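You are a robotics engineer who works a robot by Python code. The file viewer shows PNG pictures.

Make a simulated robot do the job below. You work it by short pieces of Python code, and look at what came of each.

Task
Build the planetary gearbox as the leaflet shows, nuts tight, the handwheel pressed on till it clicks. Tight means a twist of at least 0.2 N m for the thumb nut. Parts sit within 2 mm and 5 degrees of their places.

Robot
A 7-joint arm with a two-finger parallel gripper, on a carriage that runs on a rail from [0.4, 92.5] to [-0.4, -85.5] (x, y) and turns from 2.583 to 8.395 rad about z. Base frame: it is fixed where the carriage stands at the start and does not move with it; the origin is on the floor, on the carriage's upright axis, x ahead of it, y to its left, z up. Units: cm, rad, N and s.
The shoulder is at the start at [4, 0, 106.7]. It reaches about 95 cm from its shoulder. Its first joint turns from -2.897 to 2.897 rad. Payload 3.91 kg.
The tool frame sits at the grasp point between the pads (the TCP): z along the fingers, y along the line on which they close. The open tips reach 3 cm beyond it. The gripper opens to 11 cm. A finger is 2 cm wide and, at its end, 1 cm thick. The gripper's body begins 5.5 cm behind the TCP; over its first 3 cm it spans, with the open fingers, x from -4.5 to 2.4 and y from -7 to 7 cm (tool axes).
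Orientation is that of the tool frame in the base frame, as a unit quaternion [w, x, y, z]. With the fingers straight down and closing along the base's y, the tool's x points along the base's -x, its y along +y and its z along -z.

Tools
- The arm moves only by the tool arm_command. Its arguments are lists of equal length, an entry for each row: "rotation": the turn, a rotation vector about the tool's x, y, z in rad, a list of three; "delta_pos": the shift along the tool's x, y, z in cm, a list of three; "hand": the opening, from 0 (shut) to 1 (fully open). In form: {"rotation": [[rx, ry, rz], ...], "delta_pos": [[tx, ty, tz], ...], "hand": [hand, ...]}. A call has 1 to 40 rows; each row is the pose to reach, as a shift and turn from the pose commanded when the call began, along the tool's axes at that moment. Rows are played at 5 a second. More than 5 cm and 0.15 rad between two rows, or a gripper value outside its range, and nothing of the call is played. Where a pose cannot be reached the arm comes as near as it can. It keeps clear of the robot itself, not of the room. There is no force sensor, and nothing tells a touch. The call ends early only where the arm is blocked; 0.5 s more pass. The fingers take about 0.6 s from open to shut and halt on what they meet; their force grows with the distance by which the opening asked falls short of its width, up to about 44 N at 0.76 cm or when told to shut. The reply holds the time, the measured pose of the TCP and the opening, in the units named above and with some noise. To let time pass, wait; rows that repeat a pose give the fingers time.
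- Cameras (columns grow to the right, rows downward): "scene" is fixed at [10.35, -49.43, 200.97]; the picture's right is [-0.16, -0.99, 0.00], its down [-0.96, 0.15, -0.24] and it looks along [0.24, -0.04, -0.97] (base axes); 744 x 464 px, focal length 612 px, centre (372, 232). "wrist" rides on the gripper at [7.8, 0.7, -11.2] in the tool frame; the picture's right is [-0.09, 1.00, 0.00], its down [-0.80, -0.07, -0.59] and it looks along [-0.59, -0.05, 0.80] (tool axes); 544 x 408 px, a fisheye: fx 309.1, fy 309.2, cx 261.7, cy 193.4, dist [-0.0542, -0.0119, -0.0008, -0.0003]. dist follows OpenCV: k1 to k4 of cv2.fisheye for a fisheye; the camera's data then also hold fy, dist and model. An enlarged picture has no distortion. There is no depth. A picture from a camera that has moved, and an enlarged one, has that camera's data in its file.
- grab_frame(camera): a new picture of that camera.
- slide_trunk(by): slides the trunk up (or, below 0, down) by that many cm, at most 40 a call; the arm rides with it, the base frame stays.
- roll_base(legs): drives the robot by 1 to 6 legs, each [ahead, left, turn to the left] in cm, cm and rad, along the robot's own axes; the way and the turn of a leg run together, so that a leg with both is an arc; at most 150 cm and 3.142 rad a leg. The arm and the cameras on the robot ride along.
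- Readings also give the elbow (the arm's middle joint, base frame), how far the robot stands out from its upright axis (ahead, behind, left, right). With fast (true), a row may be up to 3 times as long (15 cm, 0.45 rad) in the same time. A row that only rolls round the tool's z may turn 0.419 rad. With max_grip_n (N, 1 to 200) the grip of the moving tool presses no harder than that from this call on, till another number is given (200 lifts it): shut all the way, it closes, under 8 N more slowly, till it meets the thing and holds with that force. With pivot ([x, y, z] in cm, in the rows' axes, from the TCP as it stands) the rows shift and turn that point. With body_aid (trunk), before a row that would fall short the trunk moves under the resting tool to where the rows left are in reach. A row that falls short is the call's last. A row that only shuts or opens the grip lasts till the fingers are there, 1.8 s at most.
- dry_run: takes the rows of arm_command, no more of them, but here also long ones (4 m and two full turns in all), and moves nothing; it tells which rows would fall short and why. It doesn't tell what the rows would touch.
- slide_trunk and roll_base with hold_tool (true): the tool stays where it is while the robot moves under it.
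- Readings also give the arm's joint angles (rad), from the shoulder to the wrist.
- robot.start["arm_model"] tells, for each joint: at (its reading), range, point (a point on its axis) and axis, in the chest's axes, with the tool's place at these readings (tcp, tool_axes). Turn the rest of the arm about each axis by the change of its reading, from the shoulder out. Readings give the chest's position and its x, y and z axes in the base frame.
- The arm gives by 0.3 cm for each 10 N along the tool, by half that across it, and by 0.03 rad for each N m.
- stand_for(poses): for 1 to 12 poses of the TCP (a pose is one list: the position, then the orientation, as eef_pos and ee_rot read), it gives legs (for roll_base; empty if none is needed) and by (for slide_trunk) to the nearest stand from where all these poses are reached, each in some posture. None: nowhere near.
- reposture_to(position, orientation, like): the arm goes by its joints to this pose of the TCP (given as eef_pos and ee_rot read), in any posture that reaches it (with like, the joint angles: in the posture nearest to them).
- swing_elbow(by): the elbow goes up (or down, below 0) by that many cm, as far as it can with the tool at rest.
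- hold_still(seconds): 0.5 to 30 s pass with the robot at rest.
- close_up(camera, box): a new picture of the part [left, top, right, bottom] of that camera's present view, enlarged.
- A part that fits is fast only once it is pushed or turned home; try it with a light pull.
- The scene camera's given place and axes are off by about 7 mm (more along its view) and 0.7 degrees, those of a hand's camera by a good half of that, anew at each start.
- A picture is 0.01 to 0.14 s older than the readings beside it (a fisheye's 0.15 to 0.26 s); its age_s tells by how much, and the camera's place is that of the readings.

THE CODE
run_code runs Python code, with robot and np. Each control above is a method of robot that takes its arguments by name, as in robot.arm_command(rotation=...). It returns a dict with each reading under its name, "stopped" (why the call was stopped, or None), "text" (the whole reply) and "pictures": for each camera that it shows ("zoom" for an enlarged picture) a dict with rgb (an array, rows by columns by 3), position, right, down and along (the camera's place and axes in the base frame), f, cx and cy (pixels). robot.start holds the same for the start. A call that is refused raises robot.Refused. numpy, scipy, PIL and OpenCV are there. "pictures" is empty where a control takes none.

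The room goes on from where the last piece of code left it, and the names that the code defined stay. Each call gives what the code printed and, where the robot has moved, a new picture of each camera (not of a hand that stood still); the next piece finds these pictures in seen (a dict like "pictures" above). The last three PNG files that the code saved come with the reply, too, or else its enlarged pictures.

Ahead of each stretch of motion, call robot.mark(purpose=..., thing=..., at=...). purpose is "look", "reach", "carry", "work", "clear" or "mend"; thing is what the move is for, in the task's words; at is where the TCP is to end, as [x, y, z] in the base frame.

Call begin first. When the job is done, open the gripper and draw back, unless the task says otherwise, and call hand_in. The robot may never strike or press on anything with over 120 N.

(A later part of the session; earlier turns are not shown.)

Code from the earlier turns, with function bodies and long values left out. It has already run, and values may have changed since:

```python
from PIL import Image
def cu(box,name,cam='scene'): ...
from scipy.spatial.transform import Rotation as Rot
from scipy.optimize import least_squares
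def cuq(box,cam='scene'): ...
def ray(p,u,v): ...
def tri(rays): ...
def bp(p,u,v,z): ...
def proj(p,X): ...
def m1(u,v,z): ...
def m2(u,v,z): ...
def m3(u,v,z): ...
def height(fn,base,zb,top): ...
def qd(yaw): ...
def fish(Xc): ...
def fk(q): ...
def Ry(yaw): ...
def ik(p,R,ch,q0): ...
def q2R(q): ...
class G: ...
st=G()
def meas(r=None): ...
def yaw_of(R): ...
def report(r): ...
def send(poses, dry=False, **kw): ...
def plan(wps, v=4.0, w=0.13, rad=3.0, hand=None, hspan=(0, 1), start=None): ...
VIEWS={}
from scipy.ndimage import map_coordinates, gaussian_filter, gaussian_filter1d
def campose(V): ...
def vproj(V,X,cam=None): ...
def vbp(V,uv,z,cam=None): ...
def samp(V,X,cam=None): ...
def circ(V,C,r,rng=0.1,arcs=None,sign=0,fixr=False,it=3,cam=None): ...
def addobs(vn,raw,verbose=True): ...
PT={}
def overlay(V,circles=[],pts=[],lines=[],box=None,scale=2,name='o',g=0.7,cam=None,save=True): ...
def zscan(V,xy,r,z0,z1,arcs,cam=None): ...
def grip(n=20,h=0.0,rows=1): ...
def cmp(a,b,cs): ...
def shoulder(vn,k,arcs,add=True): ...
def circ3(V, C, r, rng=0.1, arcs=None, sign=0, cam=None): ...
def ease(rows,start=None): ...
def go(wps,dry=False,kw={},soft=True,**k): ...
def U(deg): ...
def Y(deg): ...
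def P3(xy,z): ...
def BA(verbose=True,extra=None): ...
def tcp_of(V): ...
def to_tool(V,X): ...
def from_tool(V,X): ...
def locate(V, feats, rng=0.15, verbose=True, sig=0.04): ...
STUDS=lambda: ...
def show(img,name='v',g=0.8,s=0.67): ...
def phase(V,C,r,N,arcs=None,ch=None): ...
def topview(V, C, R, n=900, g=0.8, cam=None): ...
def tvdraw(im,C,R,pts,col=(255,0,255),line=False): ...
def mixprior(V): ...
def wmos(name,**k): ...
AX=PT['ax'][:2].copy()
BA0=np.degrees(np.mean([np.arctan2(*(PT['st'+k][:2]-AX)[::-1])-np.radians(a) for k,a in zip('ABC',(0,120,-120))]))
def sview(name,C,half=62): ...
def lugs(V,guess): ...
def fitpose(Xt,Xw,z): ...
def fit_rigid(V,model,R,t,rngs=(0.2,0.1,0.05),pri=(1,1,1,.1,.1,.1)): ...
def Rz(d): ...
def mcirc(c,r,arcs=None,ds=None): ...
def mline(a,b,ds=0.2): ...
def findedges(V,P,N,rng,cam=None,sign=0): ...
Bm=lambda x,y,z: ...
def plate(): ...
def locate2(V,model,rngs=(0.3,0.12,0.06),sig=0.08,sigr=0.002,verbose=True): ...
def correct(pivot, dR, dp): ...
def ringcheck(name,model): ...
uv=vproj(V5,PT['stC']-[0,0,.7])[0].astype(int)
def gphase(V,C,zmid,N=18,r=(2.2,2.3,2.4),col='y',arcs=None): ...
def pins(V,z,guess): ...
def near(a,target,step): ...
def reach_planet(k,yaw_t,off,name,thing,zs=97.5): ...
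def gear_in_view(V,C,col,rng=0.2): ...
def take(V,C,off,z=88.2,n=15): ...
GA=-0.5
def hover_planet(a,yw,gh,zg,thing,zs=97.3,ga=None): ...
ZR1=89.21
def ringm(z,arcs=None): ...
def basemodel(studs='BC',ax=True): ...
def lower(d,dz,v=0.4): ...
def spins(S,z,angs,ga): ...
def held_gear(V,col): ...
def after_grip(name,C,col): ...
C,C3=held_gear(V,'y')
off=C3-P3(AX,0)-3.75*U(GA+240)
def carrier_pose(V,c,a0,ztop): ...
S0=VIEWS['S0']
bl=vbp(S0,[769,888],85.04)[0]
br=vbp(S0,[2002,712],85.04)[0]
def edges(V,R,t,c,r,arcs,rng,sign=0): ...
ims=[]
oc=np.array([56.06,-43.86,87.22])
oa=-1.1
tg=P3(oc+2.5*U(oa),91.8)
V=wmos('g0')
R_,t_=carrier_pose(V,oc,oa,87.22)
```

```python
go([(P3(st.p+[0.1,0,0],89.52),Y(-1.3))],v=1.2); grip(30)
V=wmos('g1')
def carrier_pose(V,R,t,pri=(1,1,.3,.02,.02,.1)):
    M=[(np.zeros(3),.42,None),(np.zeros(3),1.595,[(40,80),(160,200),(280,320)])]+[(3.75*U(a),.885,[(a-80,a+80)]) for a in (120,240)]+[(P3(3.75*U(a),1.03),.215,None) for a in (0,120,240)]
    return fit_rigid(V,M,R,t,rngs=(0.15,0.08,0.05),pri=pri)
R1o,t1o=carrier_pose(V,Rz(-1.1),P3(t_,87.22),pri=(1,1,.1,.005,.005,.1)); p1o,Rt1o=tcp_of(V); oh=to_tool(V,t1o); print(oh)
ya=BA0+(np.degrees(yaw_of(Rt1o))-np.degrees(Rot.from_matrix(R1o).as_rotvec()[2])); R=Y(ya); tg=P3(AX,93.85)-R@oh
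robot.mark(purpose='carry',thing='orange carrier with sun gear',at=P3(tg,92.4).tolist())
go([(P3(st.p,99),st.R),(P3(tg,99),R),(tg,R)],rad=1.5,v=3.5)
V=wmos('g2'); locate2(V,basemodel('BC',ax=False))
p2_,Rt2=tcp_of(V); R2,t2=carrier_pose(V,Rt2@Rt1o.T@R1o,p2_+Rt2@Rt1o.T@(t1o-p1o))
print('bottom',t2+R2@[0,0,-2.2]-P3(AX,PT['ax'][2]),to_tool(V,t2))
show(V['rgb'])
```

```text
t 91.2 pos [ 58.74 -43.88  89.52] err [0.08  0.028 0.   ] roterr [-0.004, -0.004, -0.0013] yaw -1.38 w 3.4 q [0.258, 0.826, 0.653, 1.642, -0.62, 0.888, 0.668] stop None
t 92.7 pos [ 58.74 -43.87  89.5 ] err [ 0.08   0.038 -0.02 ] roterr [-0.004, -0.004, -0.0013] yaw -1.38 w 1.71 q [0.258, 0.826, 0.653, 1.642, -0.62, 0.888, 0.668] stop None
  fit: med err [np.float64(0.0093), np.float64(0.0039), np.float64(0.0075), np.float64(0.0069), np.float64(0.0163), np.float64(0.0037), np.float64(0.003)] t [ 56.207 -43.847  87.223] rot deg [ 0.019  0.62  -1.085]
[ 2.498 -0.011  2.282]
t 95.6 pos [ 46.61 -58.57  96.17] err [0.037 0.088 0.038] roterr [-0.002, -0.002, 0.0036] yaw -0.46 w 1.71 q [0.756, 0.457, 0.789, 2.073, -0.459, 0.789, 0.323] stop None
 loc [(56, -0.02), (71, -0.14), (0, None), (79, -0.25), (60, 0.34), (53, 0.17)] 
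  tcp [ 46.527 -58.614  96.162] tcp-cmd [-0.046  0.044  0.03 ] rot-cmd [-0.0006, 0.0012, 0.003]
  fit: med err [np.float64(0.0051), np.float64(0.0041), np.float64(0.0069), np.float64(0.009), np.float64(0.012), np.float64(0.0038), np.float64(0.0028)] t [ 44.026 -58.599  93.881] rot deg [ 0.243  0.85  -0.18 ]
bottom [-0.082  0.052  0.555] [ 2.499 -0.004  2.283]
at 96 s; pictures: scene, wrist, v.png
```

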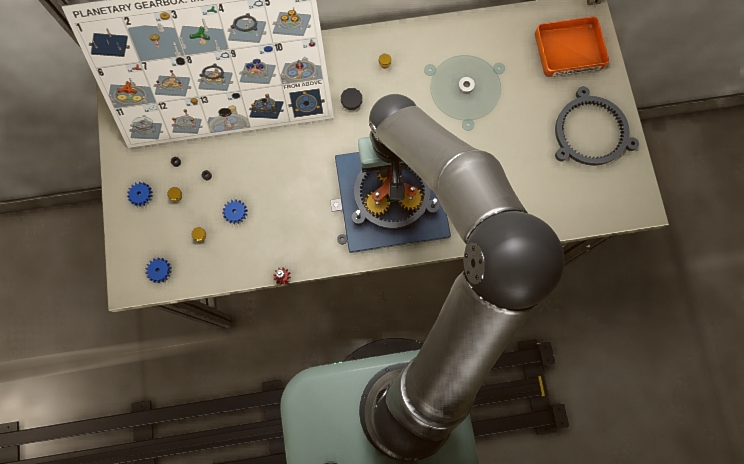

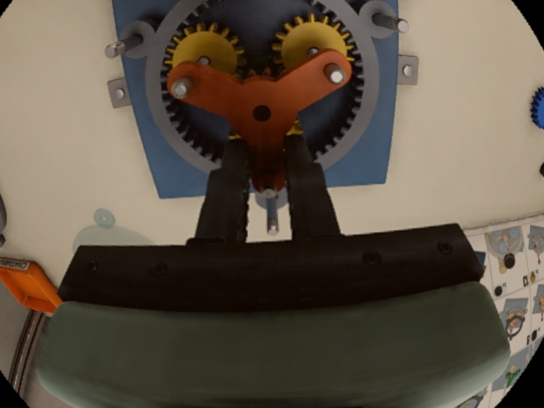

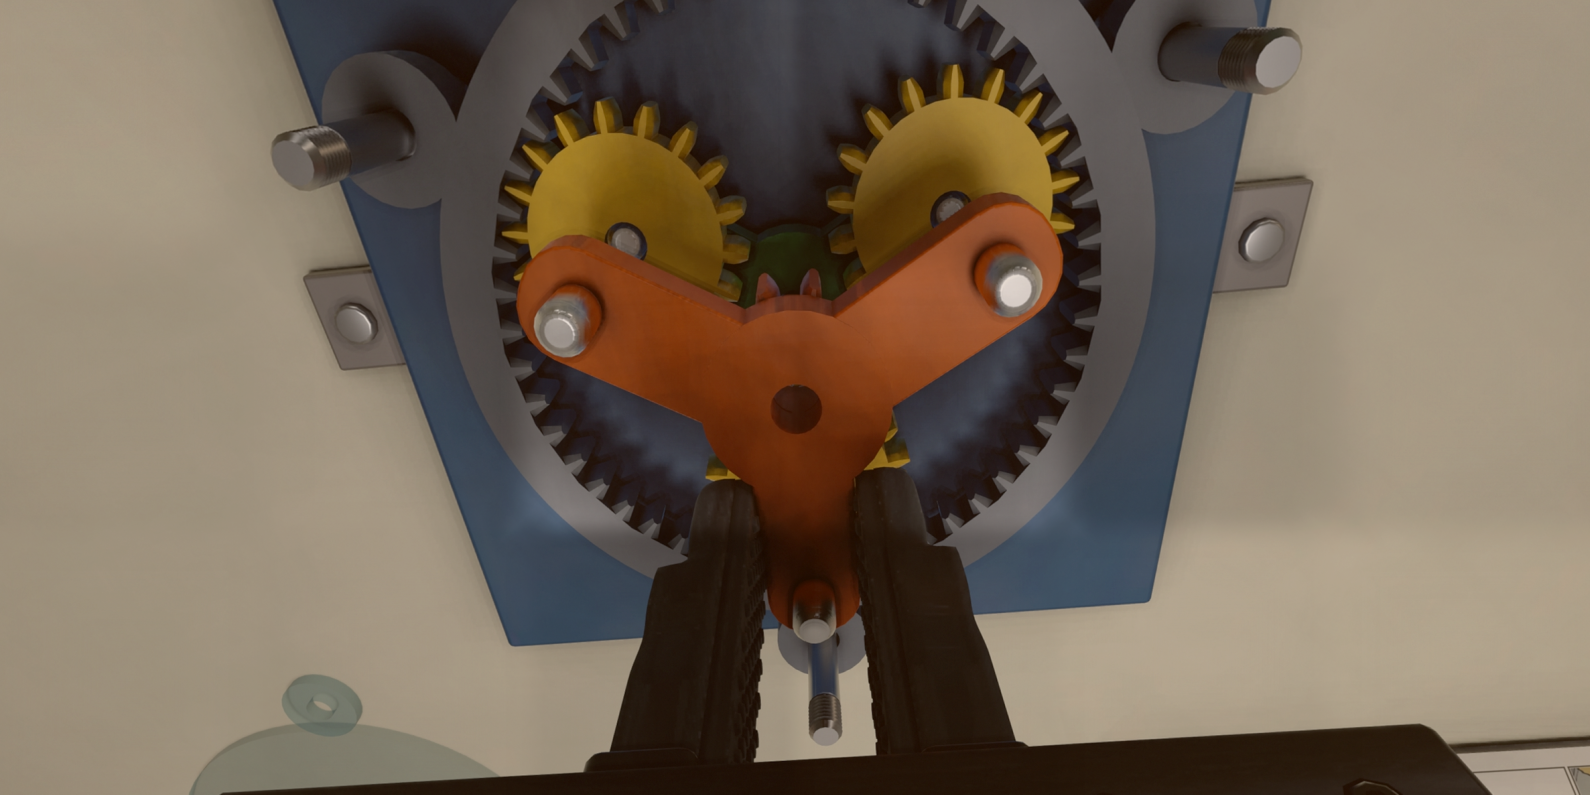

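```python
for a,arcs in [(120,[(150,270)]),(240,[(90,210)])]:
    c=P3(AX,89.0)+3.75*U(GA+a); C,r,e,_=circ(V,c,1.955,0.1,arcs=[(90,270)]); ph,m=gphase(V,C,88.7,col='y',r=(2.2,2.3),arcs=arcs)
    print(a,C-c,r,'tooth phase rel. to the radial',(ph-GA-a+10)%20-10,m)
p,R=correct(P3(AX,93),Rz(-0.2),[0.03,-0.06,0])
go([(p+[0,0,-0.3],R),(P3(p,93.9),R),(P3(p,92.45),R)],v=0.45,rad=0.1)
V=wmos('g3'); locate2(V,basemodel('BC',ax=False))
p2_,Rt2=tcp_of(V); R2,t2=carrier_pose(V,Rt2@Rt1o.T@R1o,p2_+Rt2@Rt1o.T@(t1o-p1o))
print(t2-P3(AX,0),to_tool(V,t2)); show(V['rgb'][:,500:1900],s=0.9)
```

```text
120 [0.016 0.01  0.   ] 1.9543509868162698 tooth phase rel. to the radial -0.17545361978450558 0.2150728654046741
240 [ 0.019 -0.034  0.   ] 1.959102135556725 tooth phase rel. to the radial -0.029660076545042102 0.3714978005340829
t 97.9 pos [ 46.56 -58.78  92.54] err [-0.043 -0.053  0.09 ] roterr [-0.002, 0.002, -0.0009] yaw -0.92 w 1.71 q [0.693, 0.524, 0.716, 2.094, -0.531, 0.709, 0.387] stop None
 loc [(55, -0.36), (68, 0.16), (0, None), (74, -0.0), (59, -0.19), (58, -0.36)] 
  tcp [ 46.56  -58.702  92.509] tcp-cmd [-0.044  0.025  0.059] rot-cmd [-0.0004, 0.0021, -0.0016]
  fit: med err [np.float64(0.0104), np.float64(0.0024), np.float64(0.0091), np.float64(0.0081), np.float64(0.0118), np.float64(0.0056), np.float64(0.0039)] t [ 44.059 -58.668  90.216] rot deg [ 0.028  0.871 -0.742]
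[-0.016 -0.027 90.216] [ 2.496 -0.007  2.299]
at 98 s; pictures: scene, wrist, v.png
```

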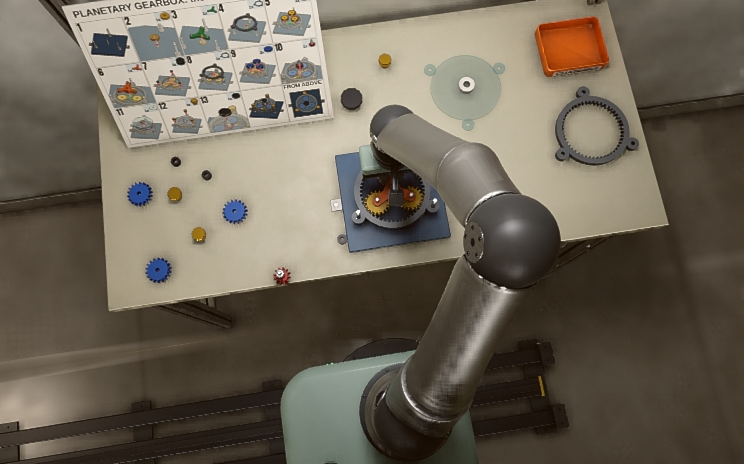

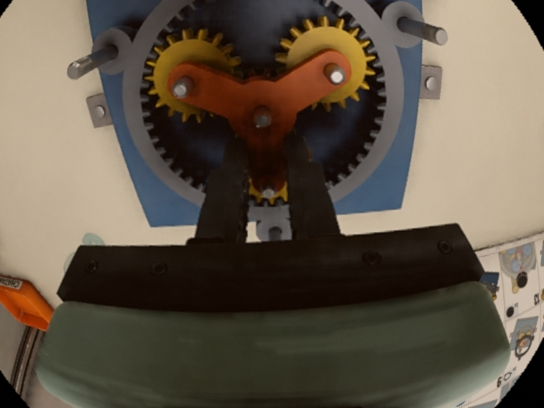

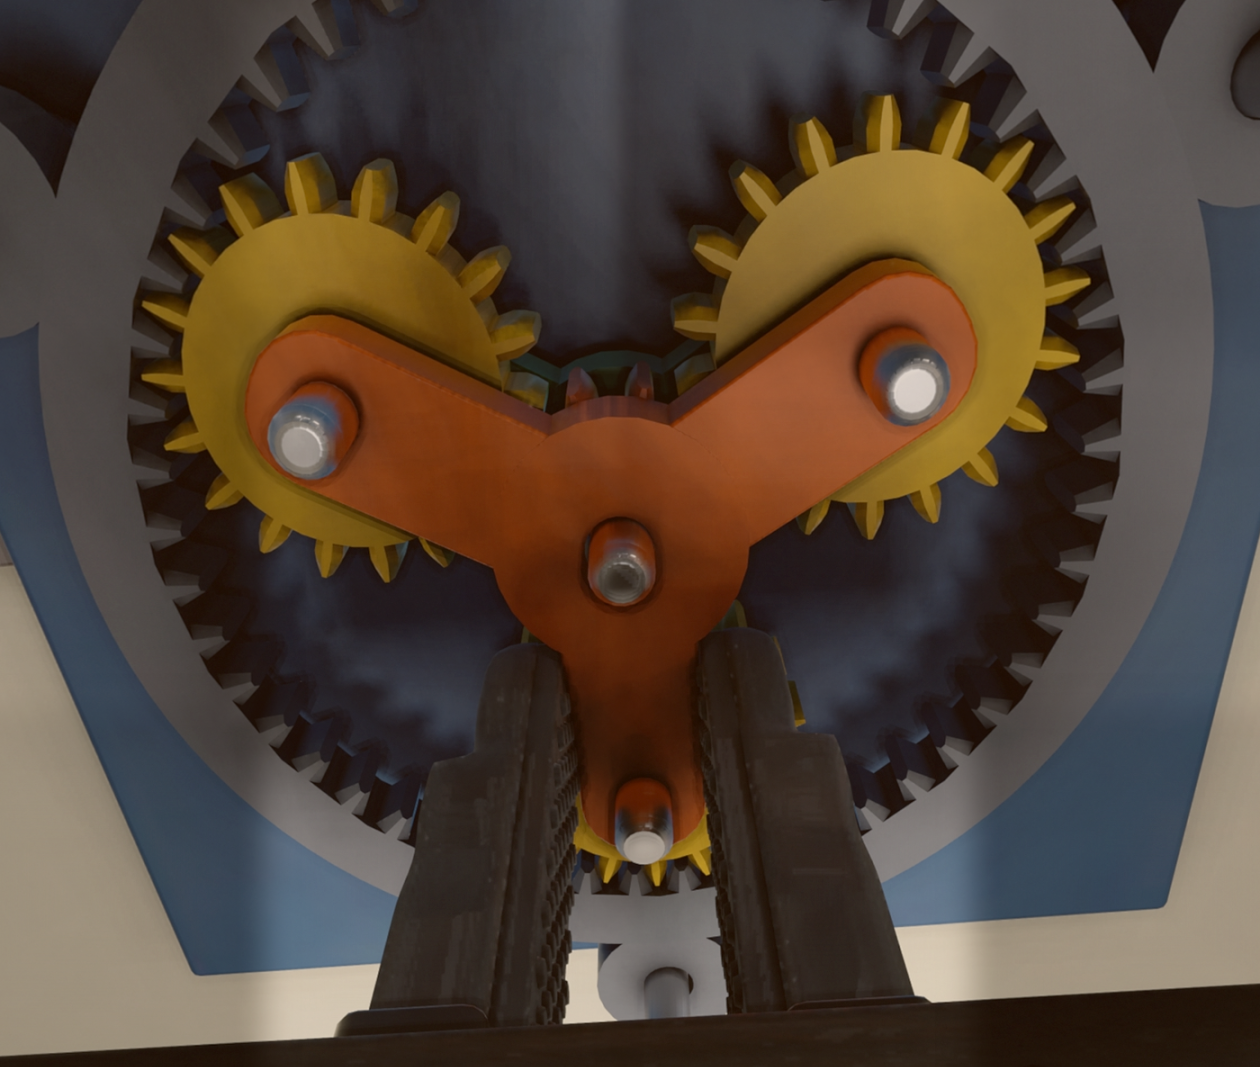

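```python
robot.mark(purpose='clear',thing='orange carrier with sun gear',at=P3(st.p,97).tolist())
send([(st.p.copy(),st.R.copy(),3.1/11)])
yw=89.6; tg=P3(PT['s3']+0.32*U(yw),90.6)
robot.mark(purpose='reach',thing='spacer',at=P3(tg,88.2).tolist())
go([(P3(st.p,97.8),st.R),(P3(tg,97.8),Y(yw)),(tg,Y(yw))],rad=1.5)
V=wmos('h0'); locate2(V,basemodel('B',ax=False))
def spacer_in(V,C,rng=0.15,z=None):
    C=np.array(C,float); C2,r,e,_=circ(V,C,.435,rng); C2,r,e,_=circ(V,C2,.435,0.06)
    yw=np.degrees(yaw_of(tcp_of(V)[1])); C3,r3,e3,_=circ(V,C2,.95,0.06,arcs=[(yw-70,yw+70)],fixr=True)
    print('  spacer',C2,'r %.3f e %.4f'%(r,e),'outer',C3-C2,'%.4f'%e3,'tool',to_tool(V,C2)); return C2
C=spacer_in(V,PT['s3']); print('plate edge in tool x',to_tool(V,Bm(-7,9.98,86.3))); show(V['rgb'],s=0.5)
```

```text
t 98.5 pos [ 46.64 -58.59  92.51] err [0.037 0.137 0.06 ] roterr [-0.002, 0.004, -0.0009] yaw -0.92 w 3.12 q [0.691, 0.524, 0.712, 2.096, -0.532, 0.707, 0.389] stop None
t 102.4 pos [ 37.1  -47.42  90.59] err [ 0.05  -0.063 -0.01 ] roterr [-0.0014, 0.0014, -0.0015] yaw 89.51 w 3.12 q [0.703, 0.536, 1.045, 2.386, -0.831, 0.642, -0.567] stop None
 loc [(0, None), (89, 0.07), (31, 0.04), (0, None), (60, -0.45)] 
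  tcp [ 37.115 -47.204  90.611] tcp-cmd [0.065 0.153 0.011] rot-cmd [-0.0047, -0.0003, -0.0028]
  spacer [ 37.129 -47.679  85.883] r 0.434 e 0.0031 outer [ 0.005 -0.012  0.   ] 0.0047 tool [ 0.453 -0.017  4.73 ]
plate edge in tool x [ 1.386 -0.045  4.318]
at 102 s; pictures: scene, wrist, v.png
```

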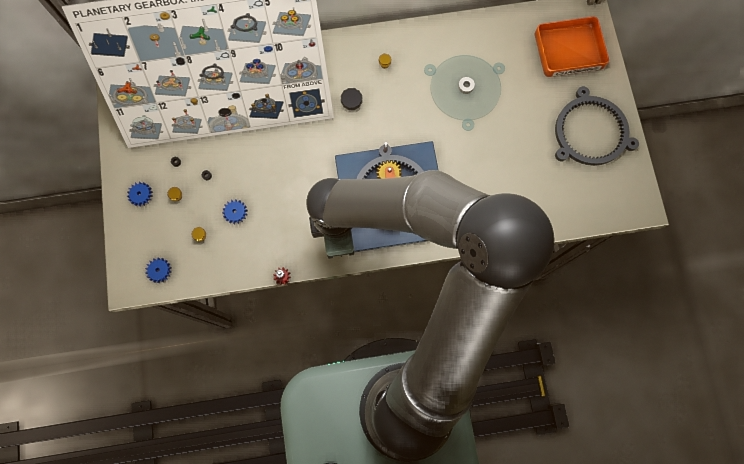

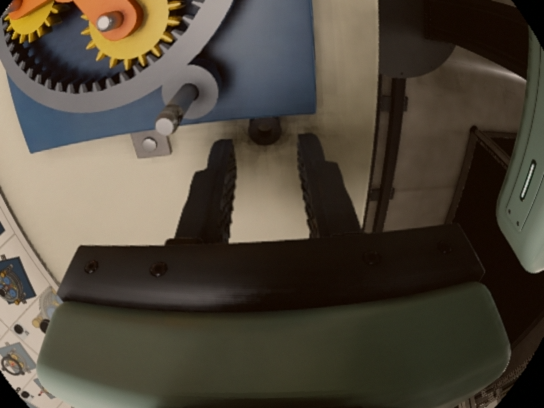

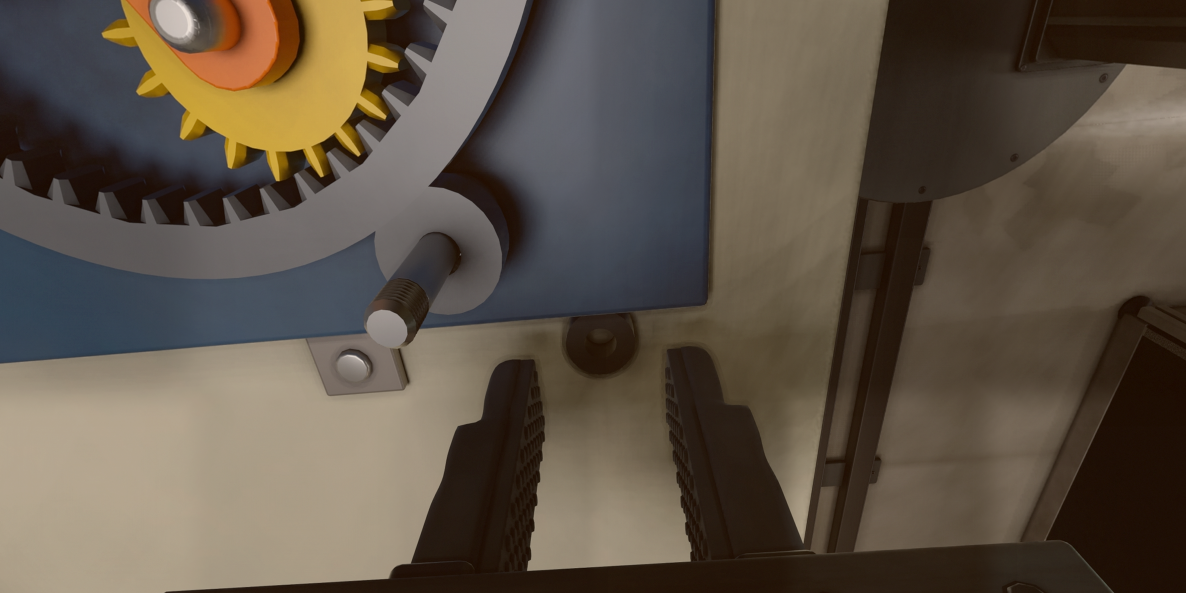

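```python
go([(P3(st.p+[0.01,-0.12,0],88.15),st.R)],v=1.0); grip(15)
V=wmos('h1'); locate2(V,plate()+[mcirc(PT['stB'],.3)]); C=spacer_in(V,PT['s3']); sh=to_tool(V,C); print(sh)
Image.fromarray((255*(V['rgb'][500:1100,900:1500]/255.)**.55).astype(np.uint8)).save('g.png')
```

```text
t 103.7 pos [ 37.02 -47.42  88.13] err [-0.04   0.057 -0.02 ] roterr [-0.0014, -0.0014, -0.0015] yaw 89.51 w 3.12 q [0.623, 0.578, 0.944, 2.395, -0.923, 0.59, -0.494] stop None
t 105.1 pos [ 37.06 -47.31  88.15] err [-0.     0.167  0.   ] roterr [-0.0014, -0.0014, -0.0015] yaw 89.51 w 1.78 q [0.623, 0.579, 0.944, 2.391, -0.923, 0.592, -0.496] stop None
 loc [(0, None), (79, 0.09), (33, 0.03), (0, None), (53, -0.39)] 
  tcp [ 37.122 -47.45   88.14 ] tcp-cmd [ 0.062  0.027 -0.01 ] rot-cmd [-0.0052, 0.003, -0.0028]
  spacer [ 37.109 -47.676  85.883] r 0.441 e 0.0030 outer [-0.    -0.002  0.   ] 0.0032 tool [0.215 0.005 2.258]
[0.215 0.005 2.258]
at 105 s; pictures: scene, wrist, g.png
```

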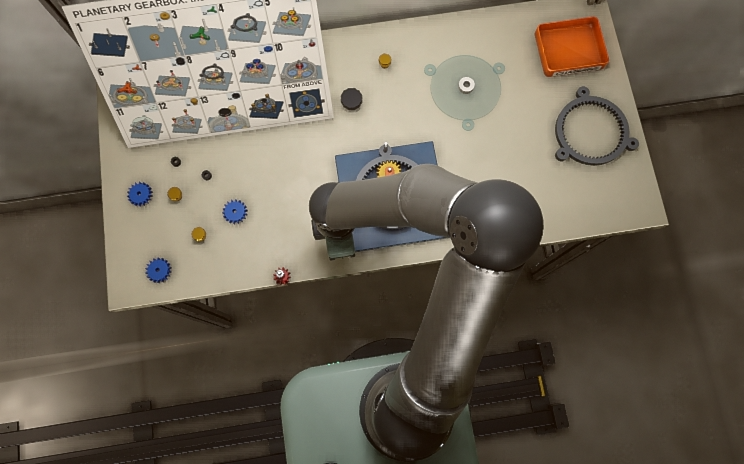

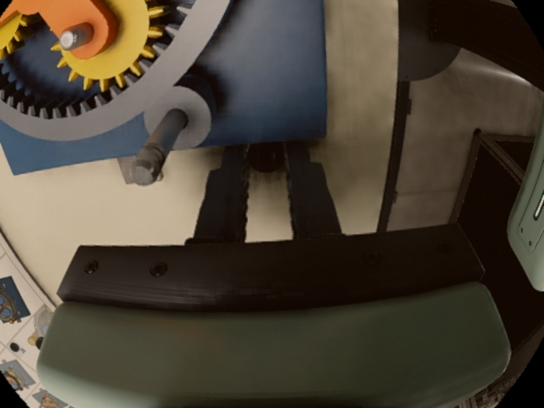

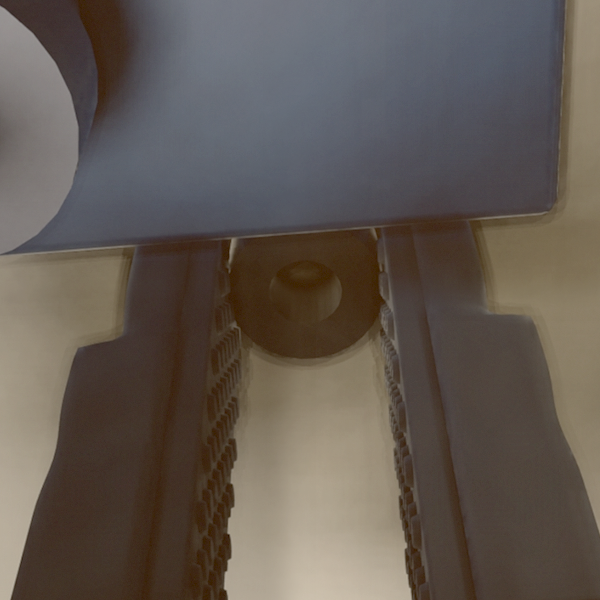

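```python
def shank(k,V,z0=89.6,z1=91.7):
    o=campose(V)[0]; c=PT['st'+k]; d=c[:2]-o[:2]; d/=np.linalg.norm(d); n=np.array([-d[1],d[0],0]); zs=np.arange(z0,z1,0.08); out=[]
    for s in (1,-1):
        P=np.c_[np.repeat([c[:2]+s*0.392*n[:2]],len(zs),0),zs]; N=np.repeat([s*n],len(zs),0); sN=np.linspace(-.12,.12,41)
        I=np.log(samp(V,P[:,None]+N[:,None]*sN[None,:,None])+25); g=np.linalg.norm(gaussian_filter1d(I,1.5,axis=1,order=1,mode='nearest'),axis=2).mean(0)
        out.append(sN[np.argmax(g[2:-2])+2])
    return (out[0]-out[1])/2*n[:2],out
def hover_on(k,yw,inh,ztop,thing,zend,zs=98,lift=[0,0,0]):
    R=Y(yw); tg=P3(PT['st'+k],ztop)-R@inh
    robot.mark(purpose='carry',thing=thing,at=P3(tg,zend).tolist())
    go([(P3(st.p+lift,zs),st.R),(P3(tg,zs),R),(tg,R)],rad=1.2)
hover_on('B',89.6,sh,94.15,'spacer',92.3,zs=97.8,lift=[0,0.5,0])
V=wmos('h2'); locate2(V,basemodel('A'))
C=spacer_in(V,from_tool(V,sh),0.1); print('off',C-PT['stB'],'shank',shank('B',V,89.4,90.8))
overlay(V,[(PT['ax'],.26),(C,.435),(PT['stB'],.3),(PT['stA'],.3),(P3(PT['stB'],ZR1),.4)],box=[0,0,1800,1186],scale=0.8)
```

```text
t 106.8 pos [ 39.97 -51.34  96.51] err [-0.016 -0.119  0.102] roterr [-0.0014, 0.0014, -0.0015] yaw 89.51 w 1.78 q [0.965, 0.49, 1.234, 2.281, -0.665, 0.806, -0.836] stop None
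 loc [(46, -0.02), (90, 0.13), (50, -0.06), (0, None), (0, None), (60, -0.01)] 
  tcp [ 40.05  -51.118  96.599] tcp-cmd [0.064 0.103 0.191] rot-cmd [-0.0038, 0.0096, 0.0003]
  spacer [ 40.02  -51.347  94.342] r 0.442 e 0.0017 outer [-0.004 -0.007  0.   ] 0.0017 tool [0.22  0.007 2.258]
off [0.039 0.089 1.395] shank (array([ 0.03 , -0.002]), [np.float64(-0.03), np.float64(0.03)])
at 107 s; pictures: scene, wrist, o.png
```

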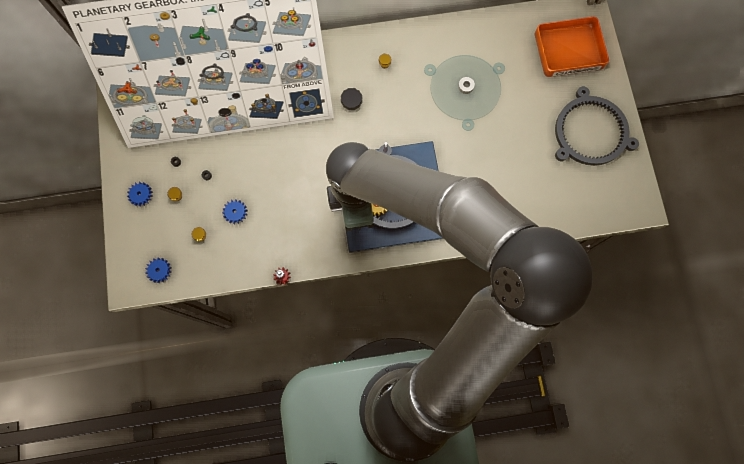

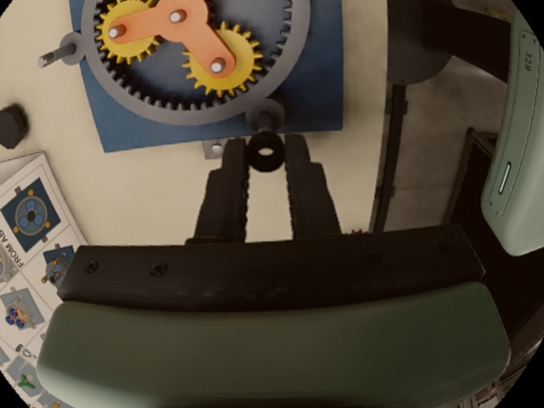

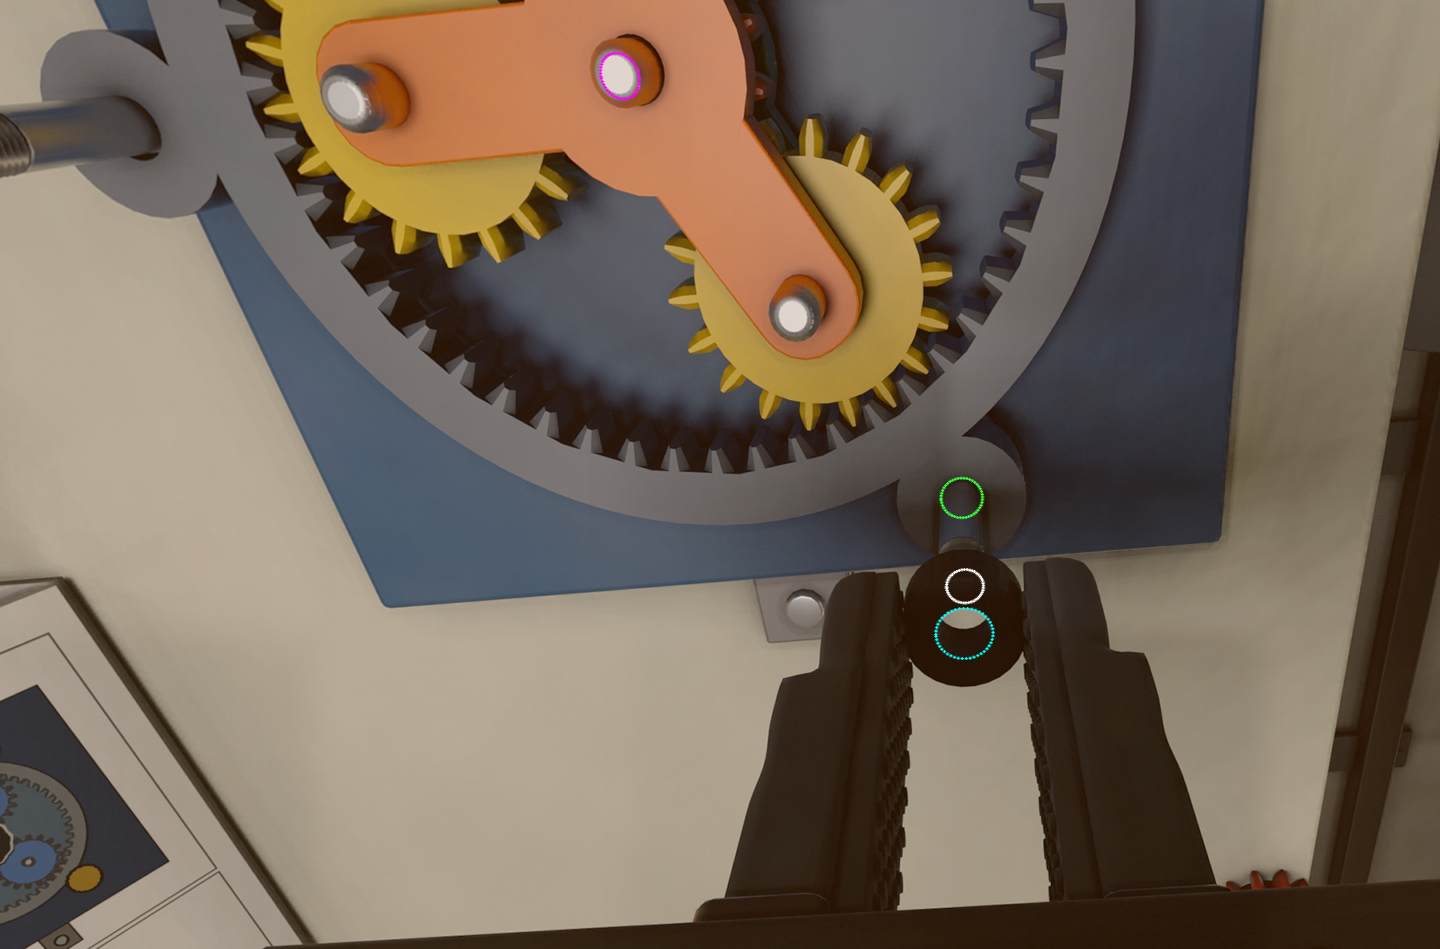

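```python
for vn in ['e2','e3','g2','h0','h1','h2']:
    W=VIEWS[vn]; C1,r,e,_=circ(W,P3(PT['stB'],ZR1),1.245,0.15,arcs=[(130,250)] if vn=='h2' else [(10,250)],fixr=True)
    C2,r2,e2,_=circ(W,P3(AX,ZR1),7.298,0.15,arcs=[(20,105),(135,175)],fixr=True)
    print(vn,'lug',(C1-PT['stB'])[:2],'%.4f'%e,'ring',C2[:2]-AX,'%.4f'%e2)
uv=vproj(V,C)[0].astype(int)
overlay(V,[(P3(PT['stB'],91.88),.4),(C-[0,0,.85],.435),(P3(PT['stB'],ZR1)+[0,.04,0],1.245)],box=[uv[0]-150,uv[1]-280,uv[0]+150,uv[1]+90],scale=2.5,g=0.5)
```

```text
e2 lug [-0.003  0.036] 0.0019 ring [-0.007  0.015] 0.0018
e3 lug [-0.017  0.03 ] 0.0018 ring [-0.015  0.013] 0.0017
g2 lug [-0.011  0.041] 0.0006 ring [-0.011  0.032] 0.0015
h0 lug [0.031 0.049] 0.0032 ring [0.009 0.039] 0.0006
code15:29: RuntimeWarning: divide by zero encountered in divide
  j=np.argmax(m[:,2:-2],1)+2; w=np.maximum(m[np.arange(len(th)),j],0); w=np.sqrt(np.minimum(w/np.median(w),1))
code15:29: RuntimeWarning: invalid value encountered in divide
  j=np.argmax(m[:,2:-2],1)+2; w=np.maximum(m[np.arange(len(th)),j],0); w=np.sqrt(np.minimum(w/np.median(w),1))
Traceback (most recent call last):
  File "code69", line 4, in <module>
    C2,r2,e2,_=circ(W,P3(AX,ZR1),7.298,0.15,arcs=[(20,105),(135,175)],fixr=True)
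               ~~~~^^^^^^^^^^^^^^^^^^^^^^^^^^^^^^^^^^^^^^^^^^^^^^^^^^^^^^^^^^^^^
  File "code15", line 32, in circ
    s=least_squares(f,[C[0],C[1],r],loss='cauchy',f_scale=0.008)
ValueError: Residuals are not finite in the initial point.
at 107 s; pictures: none, as the robot has not moved
```

```python
def circ(V,C,r,rng=0.1,arcs=None,sign=0,fixr=False,it=3,cam=None):
    C=np.array(C,float); H,W=V['rgb'].shape[:2]
    th=np.radians(np.arange(0,360,3.)) if arcs is None else np.radians(np.concatenate([np.arange(a,b,2.) for a,b in arcs]))
    uv=vproj(V,np.stack([C[0]+r*np.cos(th),C[1]+r*np.sin(th),C[2]+0*th],1),cam)
    th=th[(uv[:,0]>25)&(uv[:,0]<W-25)&(uv[:,1]>25)&(uv[:,1]<H-25)]
    if len(th)<6: return C,r,9.,None
    for k in range(it):
        rr=r+np.linspace(-rng,rng,61)
        X=np.stack([C[0]+np.outer(np.cos(th),rr),C[1]+np.outer(np.sin(th),rr),np.full((len(th),61),C[2])],-1)
        I=np.log(samp(V,X,cam)+25)
        g=gaussian_filter1d(I,0.012/(rng/30),axis=1,order=1,mode='nearest')
        m=np.linalg.norm(g,axis=2) if sign==0 else sign*g.sum(2)
        j=np.argmax(m[:,2:-2],1)+2; w=np.maximum(m[np.arange(len(th)),j],0); w=np.sqrt(np.minimum(w/(np.median(w)+1e-9),1))
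        Pn=X[np.arange(len(th)),j,:2]
        f=lambda x:w*(np.hypot(Pn[:,0]-x[0],Pn[:,1]-x[1])-(r if fixr else x[2]))
        s=least_squares(f,[C[0],C[1],r],loss='cauchy',f_scale=0.008)
        C[:2]=s.x[:2]; r=r if fixr else s.x[2]; rng=max(rng*0.6,0.05)
    return C,r,np.median(np.abs(s.fun)),Pn
RO=np.array([-0.005,0.035,0])
def ringmodel(z,lugs='ABC',RO=RO,arcs=None):
    return [mcirc(P3(AX,z)+RO,7.298,arcs or [(14,106),(134,226),(254,346)])]+[mcirc(P3(PT['st'+k],z)+RO,1.245,[(a-100,a+100)]) for k,a in zip('ABC',(0,120,240)) if k in lugs]
locate2(V,basemodel('A')+ringmodel(ZR1,'AB'))
C=spacer_in(V,from_tool(V,sh),0.1); print('off',C-PT['stB'],'shank',shank('B',V,89.4,90.8))
uv=vproj(V,C)[0].astype(int)
overlay(V,[(P3(PT['stB'],91.88),.4),(C-[0,0,.85],.435),(P3(PT['stB'],ZR1)+RO,1.245)],box=[uv[0]-150,uv[1]-280,uv[0]+150,uv[1]+90],scale=2.5,g=0.5)
```

```text
loc [(46, -0.92), (90, 0.34), (50, -0.23), (0, None), (0, None), (60, -0.42), (223, -0.15), (45, 0.59), (35, 0.3)] 
  tcp [ 40.036 -51.137  96.581] tcp-cmd [0.05  0.085 0.173] rot-cmd [-0.0015, 0.009, 0.0008]
  spacer [ 40.007 -51.36   94.323] r 0.443 e 0.0017 outer [-0.004 -0.006  0.   ] 0.0018 tool [0.22  0.007 2.258]
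off [0.027 0.077 1.376] shank (array([-0.039,  0.002]), [np.float64(0.10200000000000001), np.float64(0.02400000000000002)])
at 107 s; pictures: o.png
```

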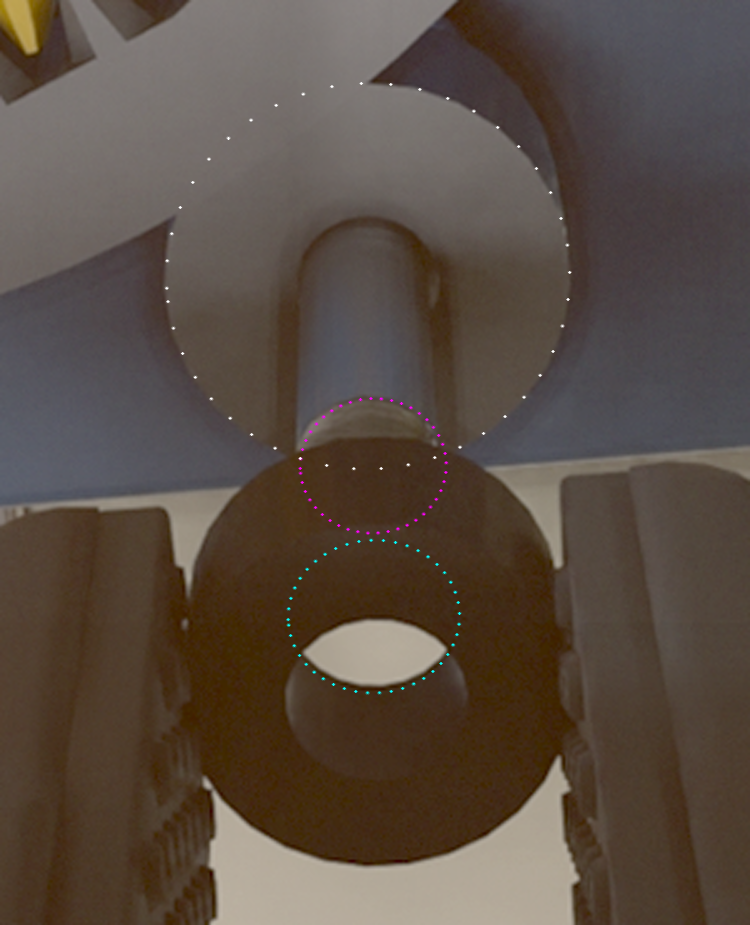

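```python
sh=np.array([0.25,0.007,2.21])
def stud_check(name,k,inh,lugs='ABC',z=ZR1):
    V=wmos(name); locate2(V,basemodel('ABC')+ringmodel(z,lugs))
    C=from_tool(V,inh); yw=np.degrees(yaw_of(tcp_of(V)[1]))
    C3,r3,e3,_=circ(V,C,.95,0.08,arcs=[(yw-75,yw-35),(yw+35,yw+75),(yw+120,yw+240)],fixr=True)
    print('  pred off',C-PT['st'+k],'seen',C3-PT['st'+k],e3); show(V['rgb'][400:1186,800:1600],s=0.8,g=0.6); return V
lower([-0.01,-0.04],1.85,v=0.45)
V=stud_check('h3','B',sh,'AB')
```

```text
t 108.3 pos [ 40.05 -51.28  94.49] err [ 0.074 -0.019 -0.068] roterr [-0.0014, -0.0014, -0.0015] yaw 89.51 w 1.78 q [0.908, 0.518, 1.166, 2.295, -0.719, 0.766, -0.794] stop None
 loc [(46, -0.21), (69, 0.29), (49, 0.03), (0, None), (0, None), (55, 0.05), (0, None), (60, -1.12), (219, 0.1), (18, 0.05), (28, 0.5)] 
  tcp [ 39.99  -51.208  94.65 ] tcp-cmd [0.013 0.053 0.092] rot-cmd [-0.0045, 0.0067, 0.0002]
  pred off [-0.014 -0.032 -0.506] seen [-0.008 -0.013 -0.506] 0.008743556716721501
at 108 s; pictures: scene, wrist, v.png
```

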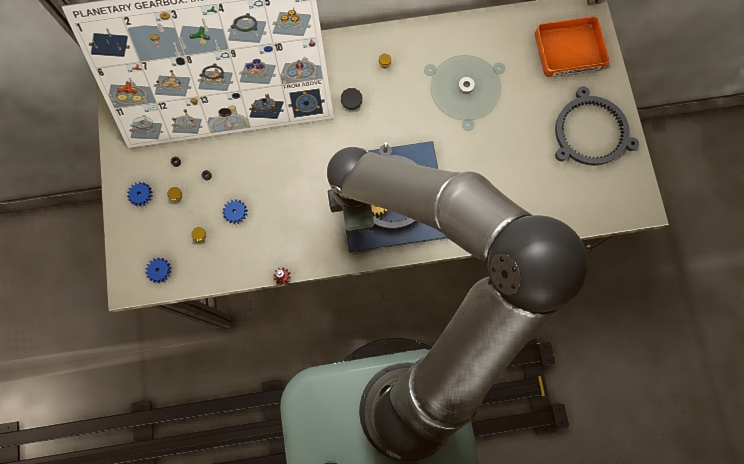

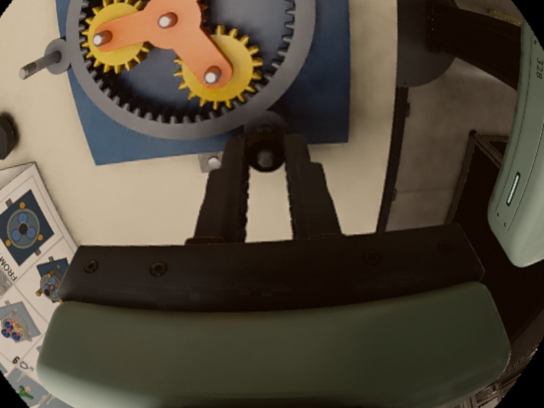

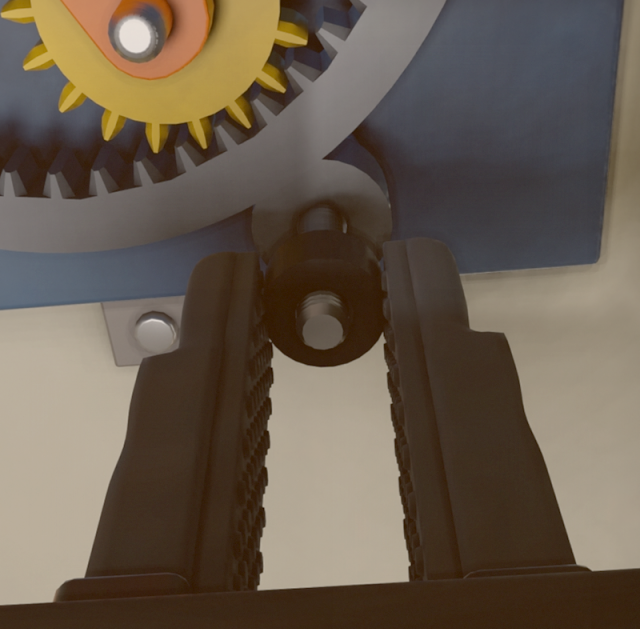

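```python
go([(P3(st.p,92.3),st.R)],v=0.7)
V=stud_check('h4','B',sh,'A')
robot.mark(purpose='clear',thing='spacer',at=P3(st.p,97.5).tolist())
send([(st.p.copy(),st.R.copy(),3.1/11)])
def reach_small(c,yw,z,thing,zs=98,hand=None):
    tg=P3(c,z); robot.mark(purpose='reach',thing=thing,at=P3(tg,88.2).tolist())
    go([(P3(st.p,zs),st.R),(P3(tg,zs-1),Y(yw)),(tg,Y(yw))],rad=1.5,hand=hand,hspan=(0.25,0.7))
W=VIEWS['d0']; c2=circ(W,P3(PT['s2'],85.94),.435,0.2)[0]; c1=circ(W,P3(PT['s1'],85.94),.435,0.2)[0]; print(c1,c2,PT['s1'],PT['s2'])
reach_small(c2,0,90.0,'spacer')
V=wmos('i0'); C=spacer_in(V,c2,0.2); show(V['rgb'],'v2',s=0.5)
```

```text
t 109.6 pos [ 40.07 -51.21  92.42] err [0.094 0.051 0.12 ] roterr [-0.0014, -0.0014, -0.0015] yaw 89.51 w 1.78 q [0.853, 0.562, 1.103, 2.307, -0.796, 0.73, -0.731] stop None
 loc [(43, -0.12), (72, 0.15), (50, 0.31), (0, None), (0, None), (54, -0.5), (0, None), (60, -1.53), (222, 0.06), (0, None)] 
  tcp [ 39.98  -51.213  92.426] tcp-cmd [0.004 0.048 0.126] rot-cmd [-0.0047, 0.0081, 0.0002]
  pred off [-0.027 -0.038 -2.73 ] seen [-0.025 -0.019 -2.73 ] 0.009641692324748426
t 110.2 pos [ 39.86 -51.13  92.37] err [-0.116  0.131  0.07 ] roterr [-0.0014, -0.0014, -0.0015] yaw 89.51 w 3.06 q [0.852, 0.562, 1.1, 2.309, -0.798, 0.726, -0.73] stop None
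[ 58.21  -17.027  85.94 ] [ 54.34  -22.836  85.94 ] [ 58.213 -17.176  85.883] [ 54.354 -22.971  85.883]
t 114.4 pos [ 54.4  -22.92  89.87] err [ 0.06  -0.084 -0.13 ] roterr [-0.002, 0.004, 0.0] yaw 0.00 w 3.06 q [-0.175, 0.887, 0.606, 1.475, -0.567, 0.963, 0.937] stop None
  spacer [ 54.308 -22.932  85.94 ] r 0.435 e 0.0034 outer [-0.003 -0.001  0.   ] 0.0025 tool [ 0.054 -0.049  3.995]
at 114 s; pictures: scene, wrist, v.png, v2.png
```

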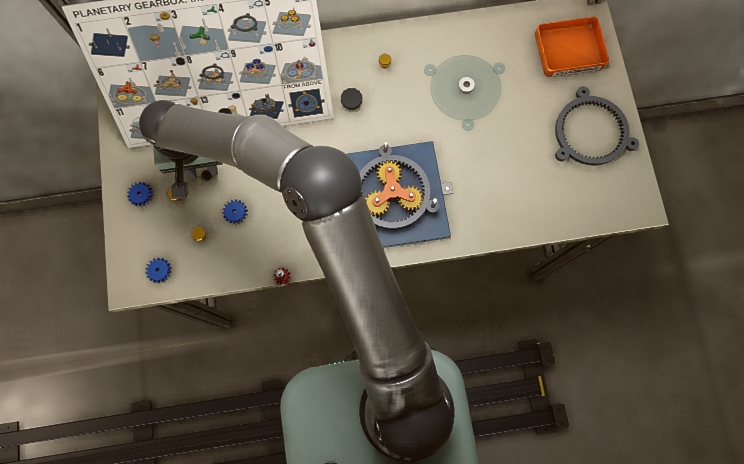

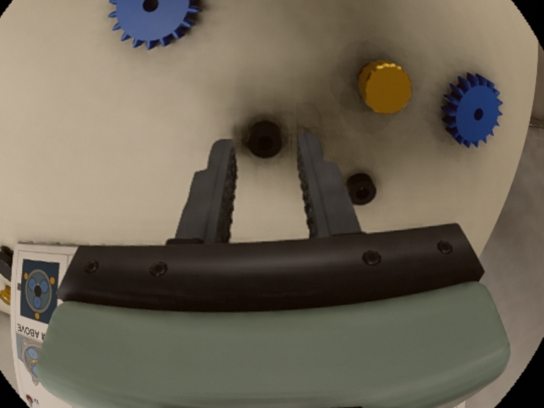

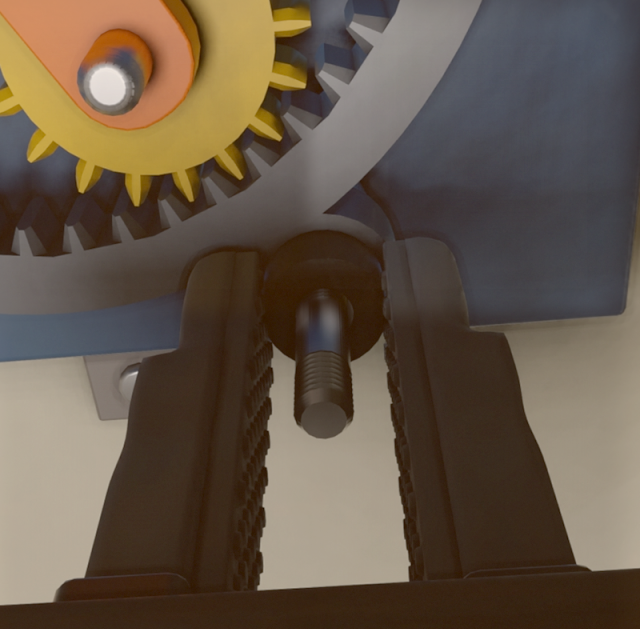

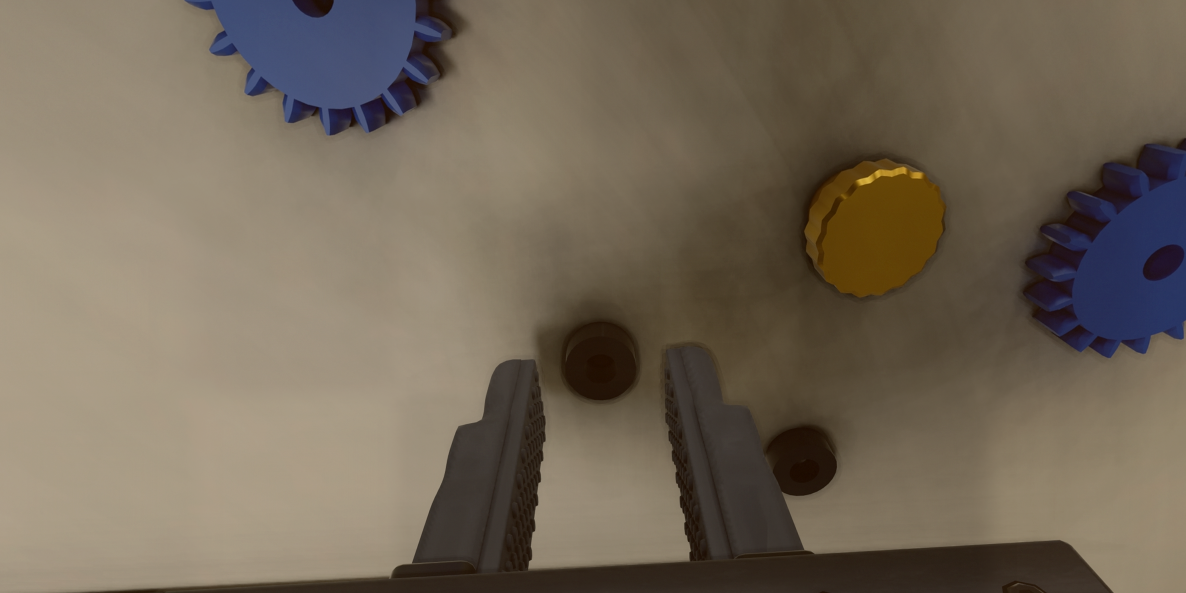

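```python
take(V,C,0,z=88.15)
V=wmos('i1'); C=spacer_in(V,C); sh=to_tool(V,C); print(sh, circ(V,C,.95,0.06,arcs=[(-70,70)])[:3])
W=VIEWS['h2']; print('ref',circ(W,from_tool(W,[0.25,0.007,2.21]),.95,0.06,arcs=[(20,160)])[:3])
hover_on('C',0,sh,94.15,'spacer',92.3,zs=97.8)
V=wmos('i2'); locate2(V,basemodel('B')+ringmodel(ZR1,'BC'))
C=spacer_in(V,from_tool(V,sh),0.1); print('off',C-PT['stC'])
def hover_img(V,C,k,zl=ZR1):
    uv=vproj(V,C)[0].astype(int)
    overlay(V,[(P3(PT['st'+k],91.88),.4),(C-[0,0,.9],.44),(P3(PT['st'+k],zl)+RO,1.245)],box=[uv[0]-150,uv[1]-280,uv[0]+150,uv[1]+90],scale=2,g=0.5)
hover_img(V,C,'C')
```

```text
t 115.5 pos [ 54.32 -22.83  88.09] err [ 0.042  0.06  -0.06 ] roterr [-0.002, 0.006, 0.0] yaw 0.00 w 3.06 q [-0.183, 0.909, 0.588, 1.484, -0.578, 0.932, 0.944] stop None
t 116.8 pos [ 54.31 -22.83  88.09] err [ 0.032  0.06  -0.06 ] roterr [-0.002, 0.006, 0.0] yaw 0.00 w 1.82 q [-0.183, 0.909, 0.588, 1.484, -0.578, 0.932, 0.944] stop None
  spacer [ 54.317 -22.856  85.94 ] r 0.436 e 0.0037 outer [-0.004 -0.     0.   ] 0.0033 tool [-0.03   0.005  2.18 ]
[-0.03   0.005  2.18 ] (array([ 54.309, -22.857,  85.94 ]), np.float64(0.9539325850102532), np.float64(0.003539741179375333))
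ref (array([ 40.002, -51.377,  94.371]), np.float64(0.9337286800035643), np.float64(0.0016596253788547328))
t 120.9 pos [ 39.93 -65.66  96.44] err [0.082 0.136 0.11 ] roterr [0.0, 0.002, 0.0] yaw 0.00 w 1.82 q [0.911, 0.297, 0.681, 2.238, -0.295, 0.693, -0.024] stop None
 loc [(2, -0.5), (80, -0.28), (97, -0.15), (66, -0.82), (36, 0.08), (60, 1.73), (348, 0.27), (31, 0.25), (45, 0.76)] 
  tcp [ 39.793 -65.726  96.381] tcp-cmd [-0.056  0.07   0.051] rot-cmd [-0.0029, 0.0014, 0.0016]
  spacer [ 39.818 -65.725  94.201] r 0.439 e 0.0017 outer [-0.01  -0.001  0.   ] 0.0017 tool [-0.028  0.007  2.18 ]
off [-0.06   0.065  1.255]
at 121 s; pictures: scene, wrist, o.png
```

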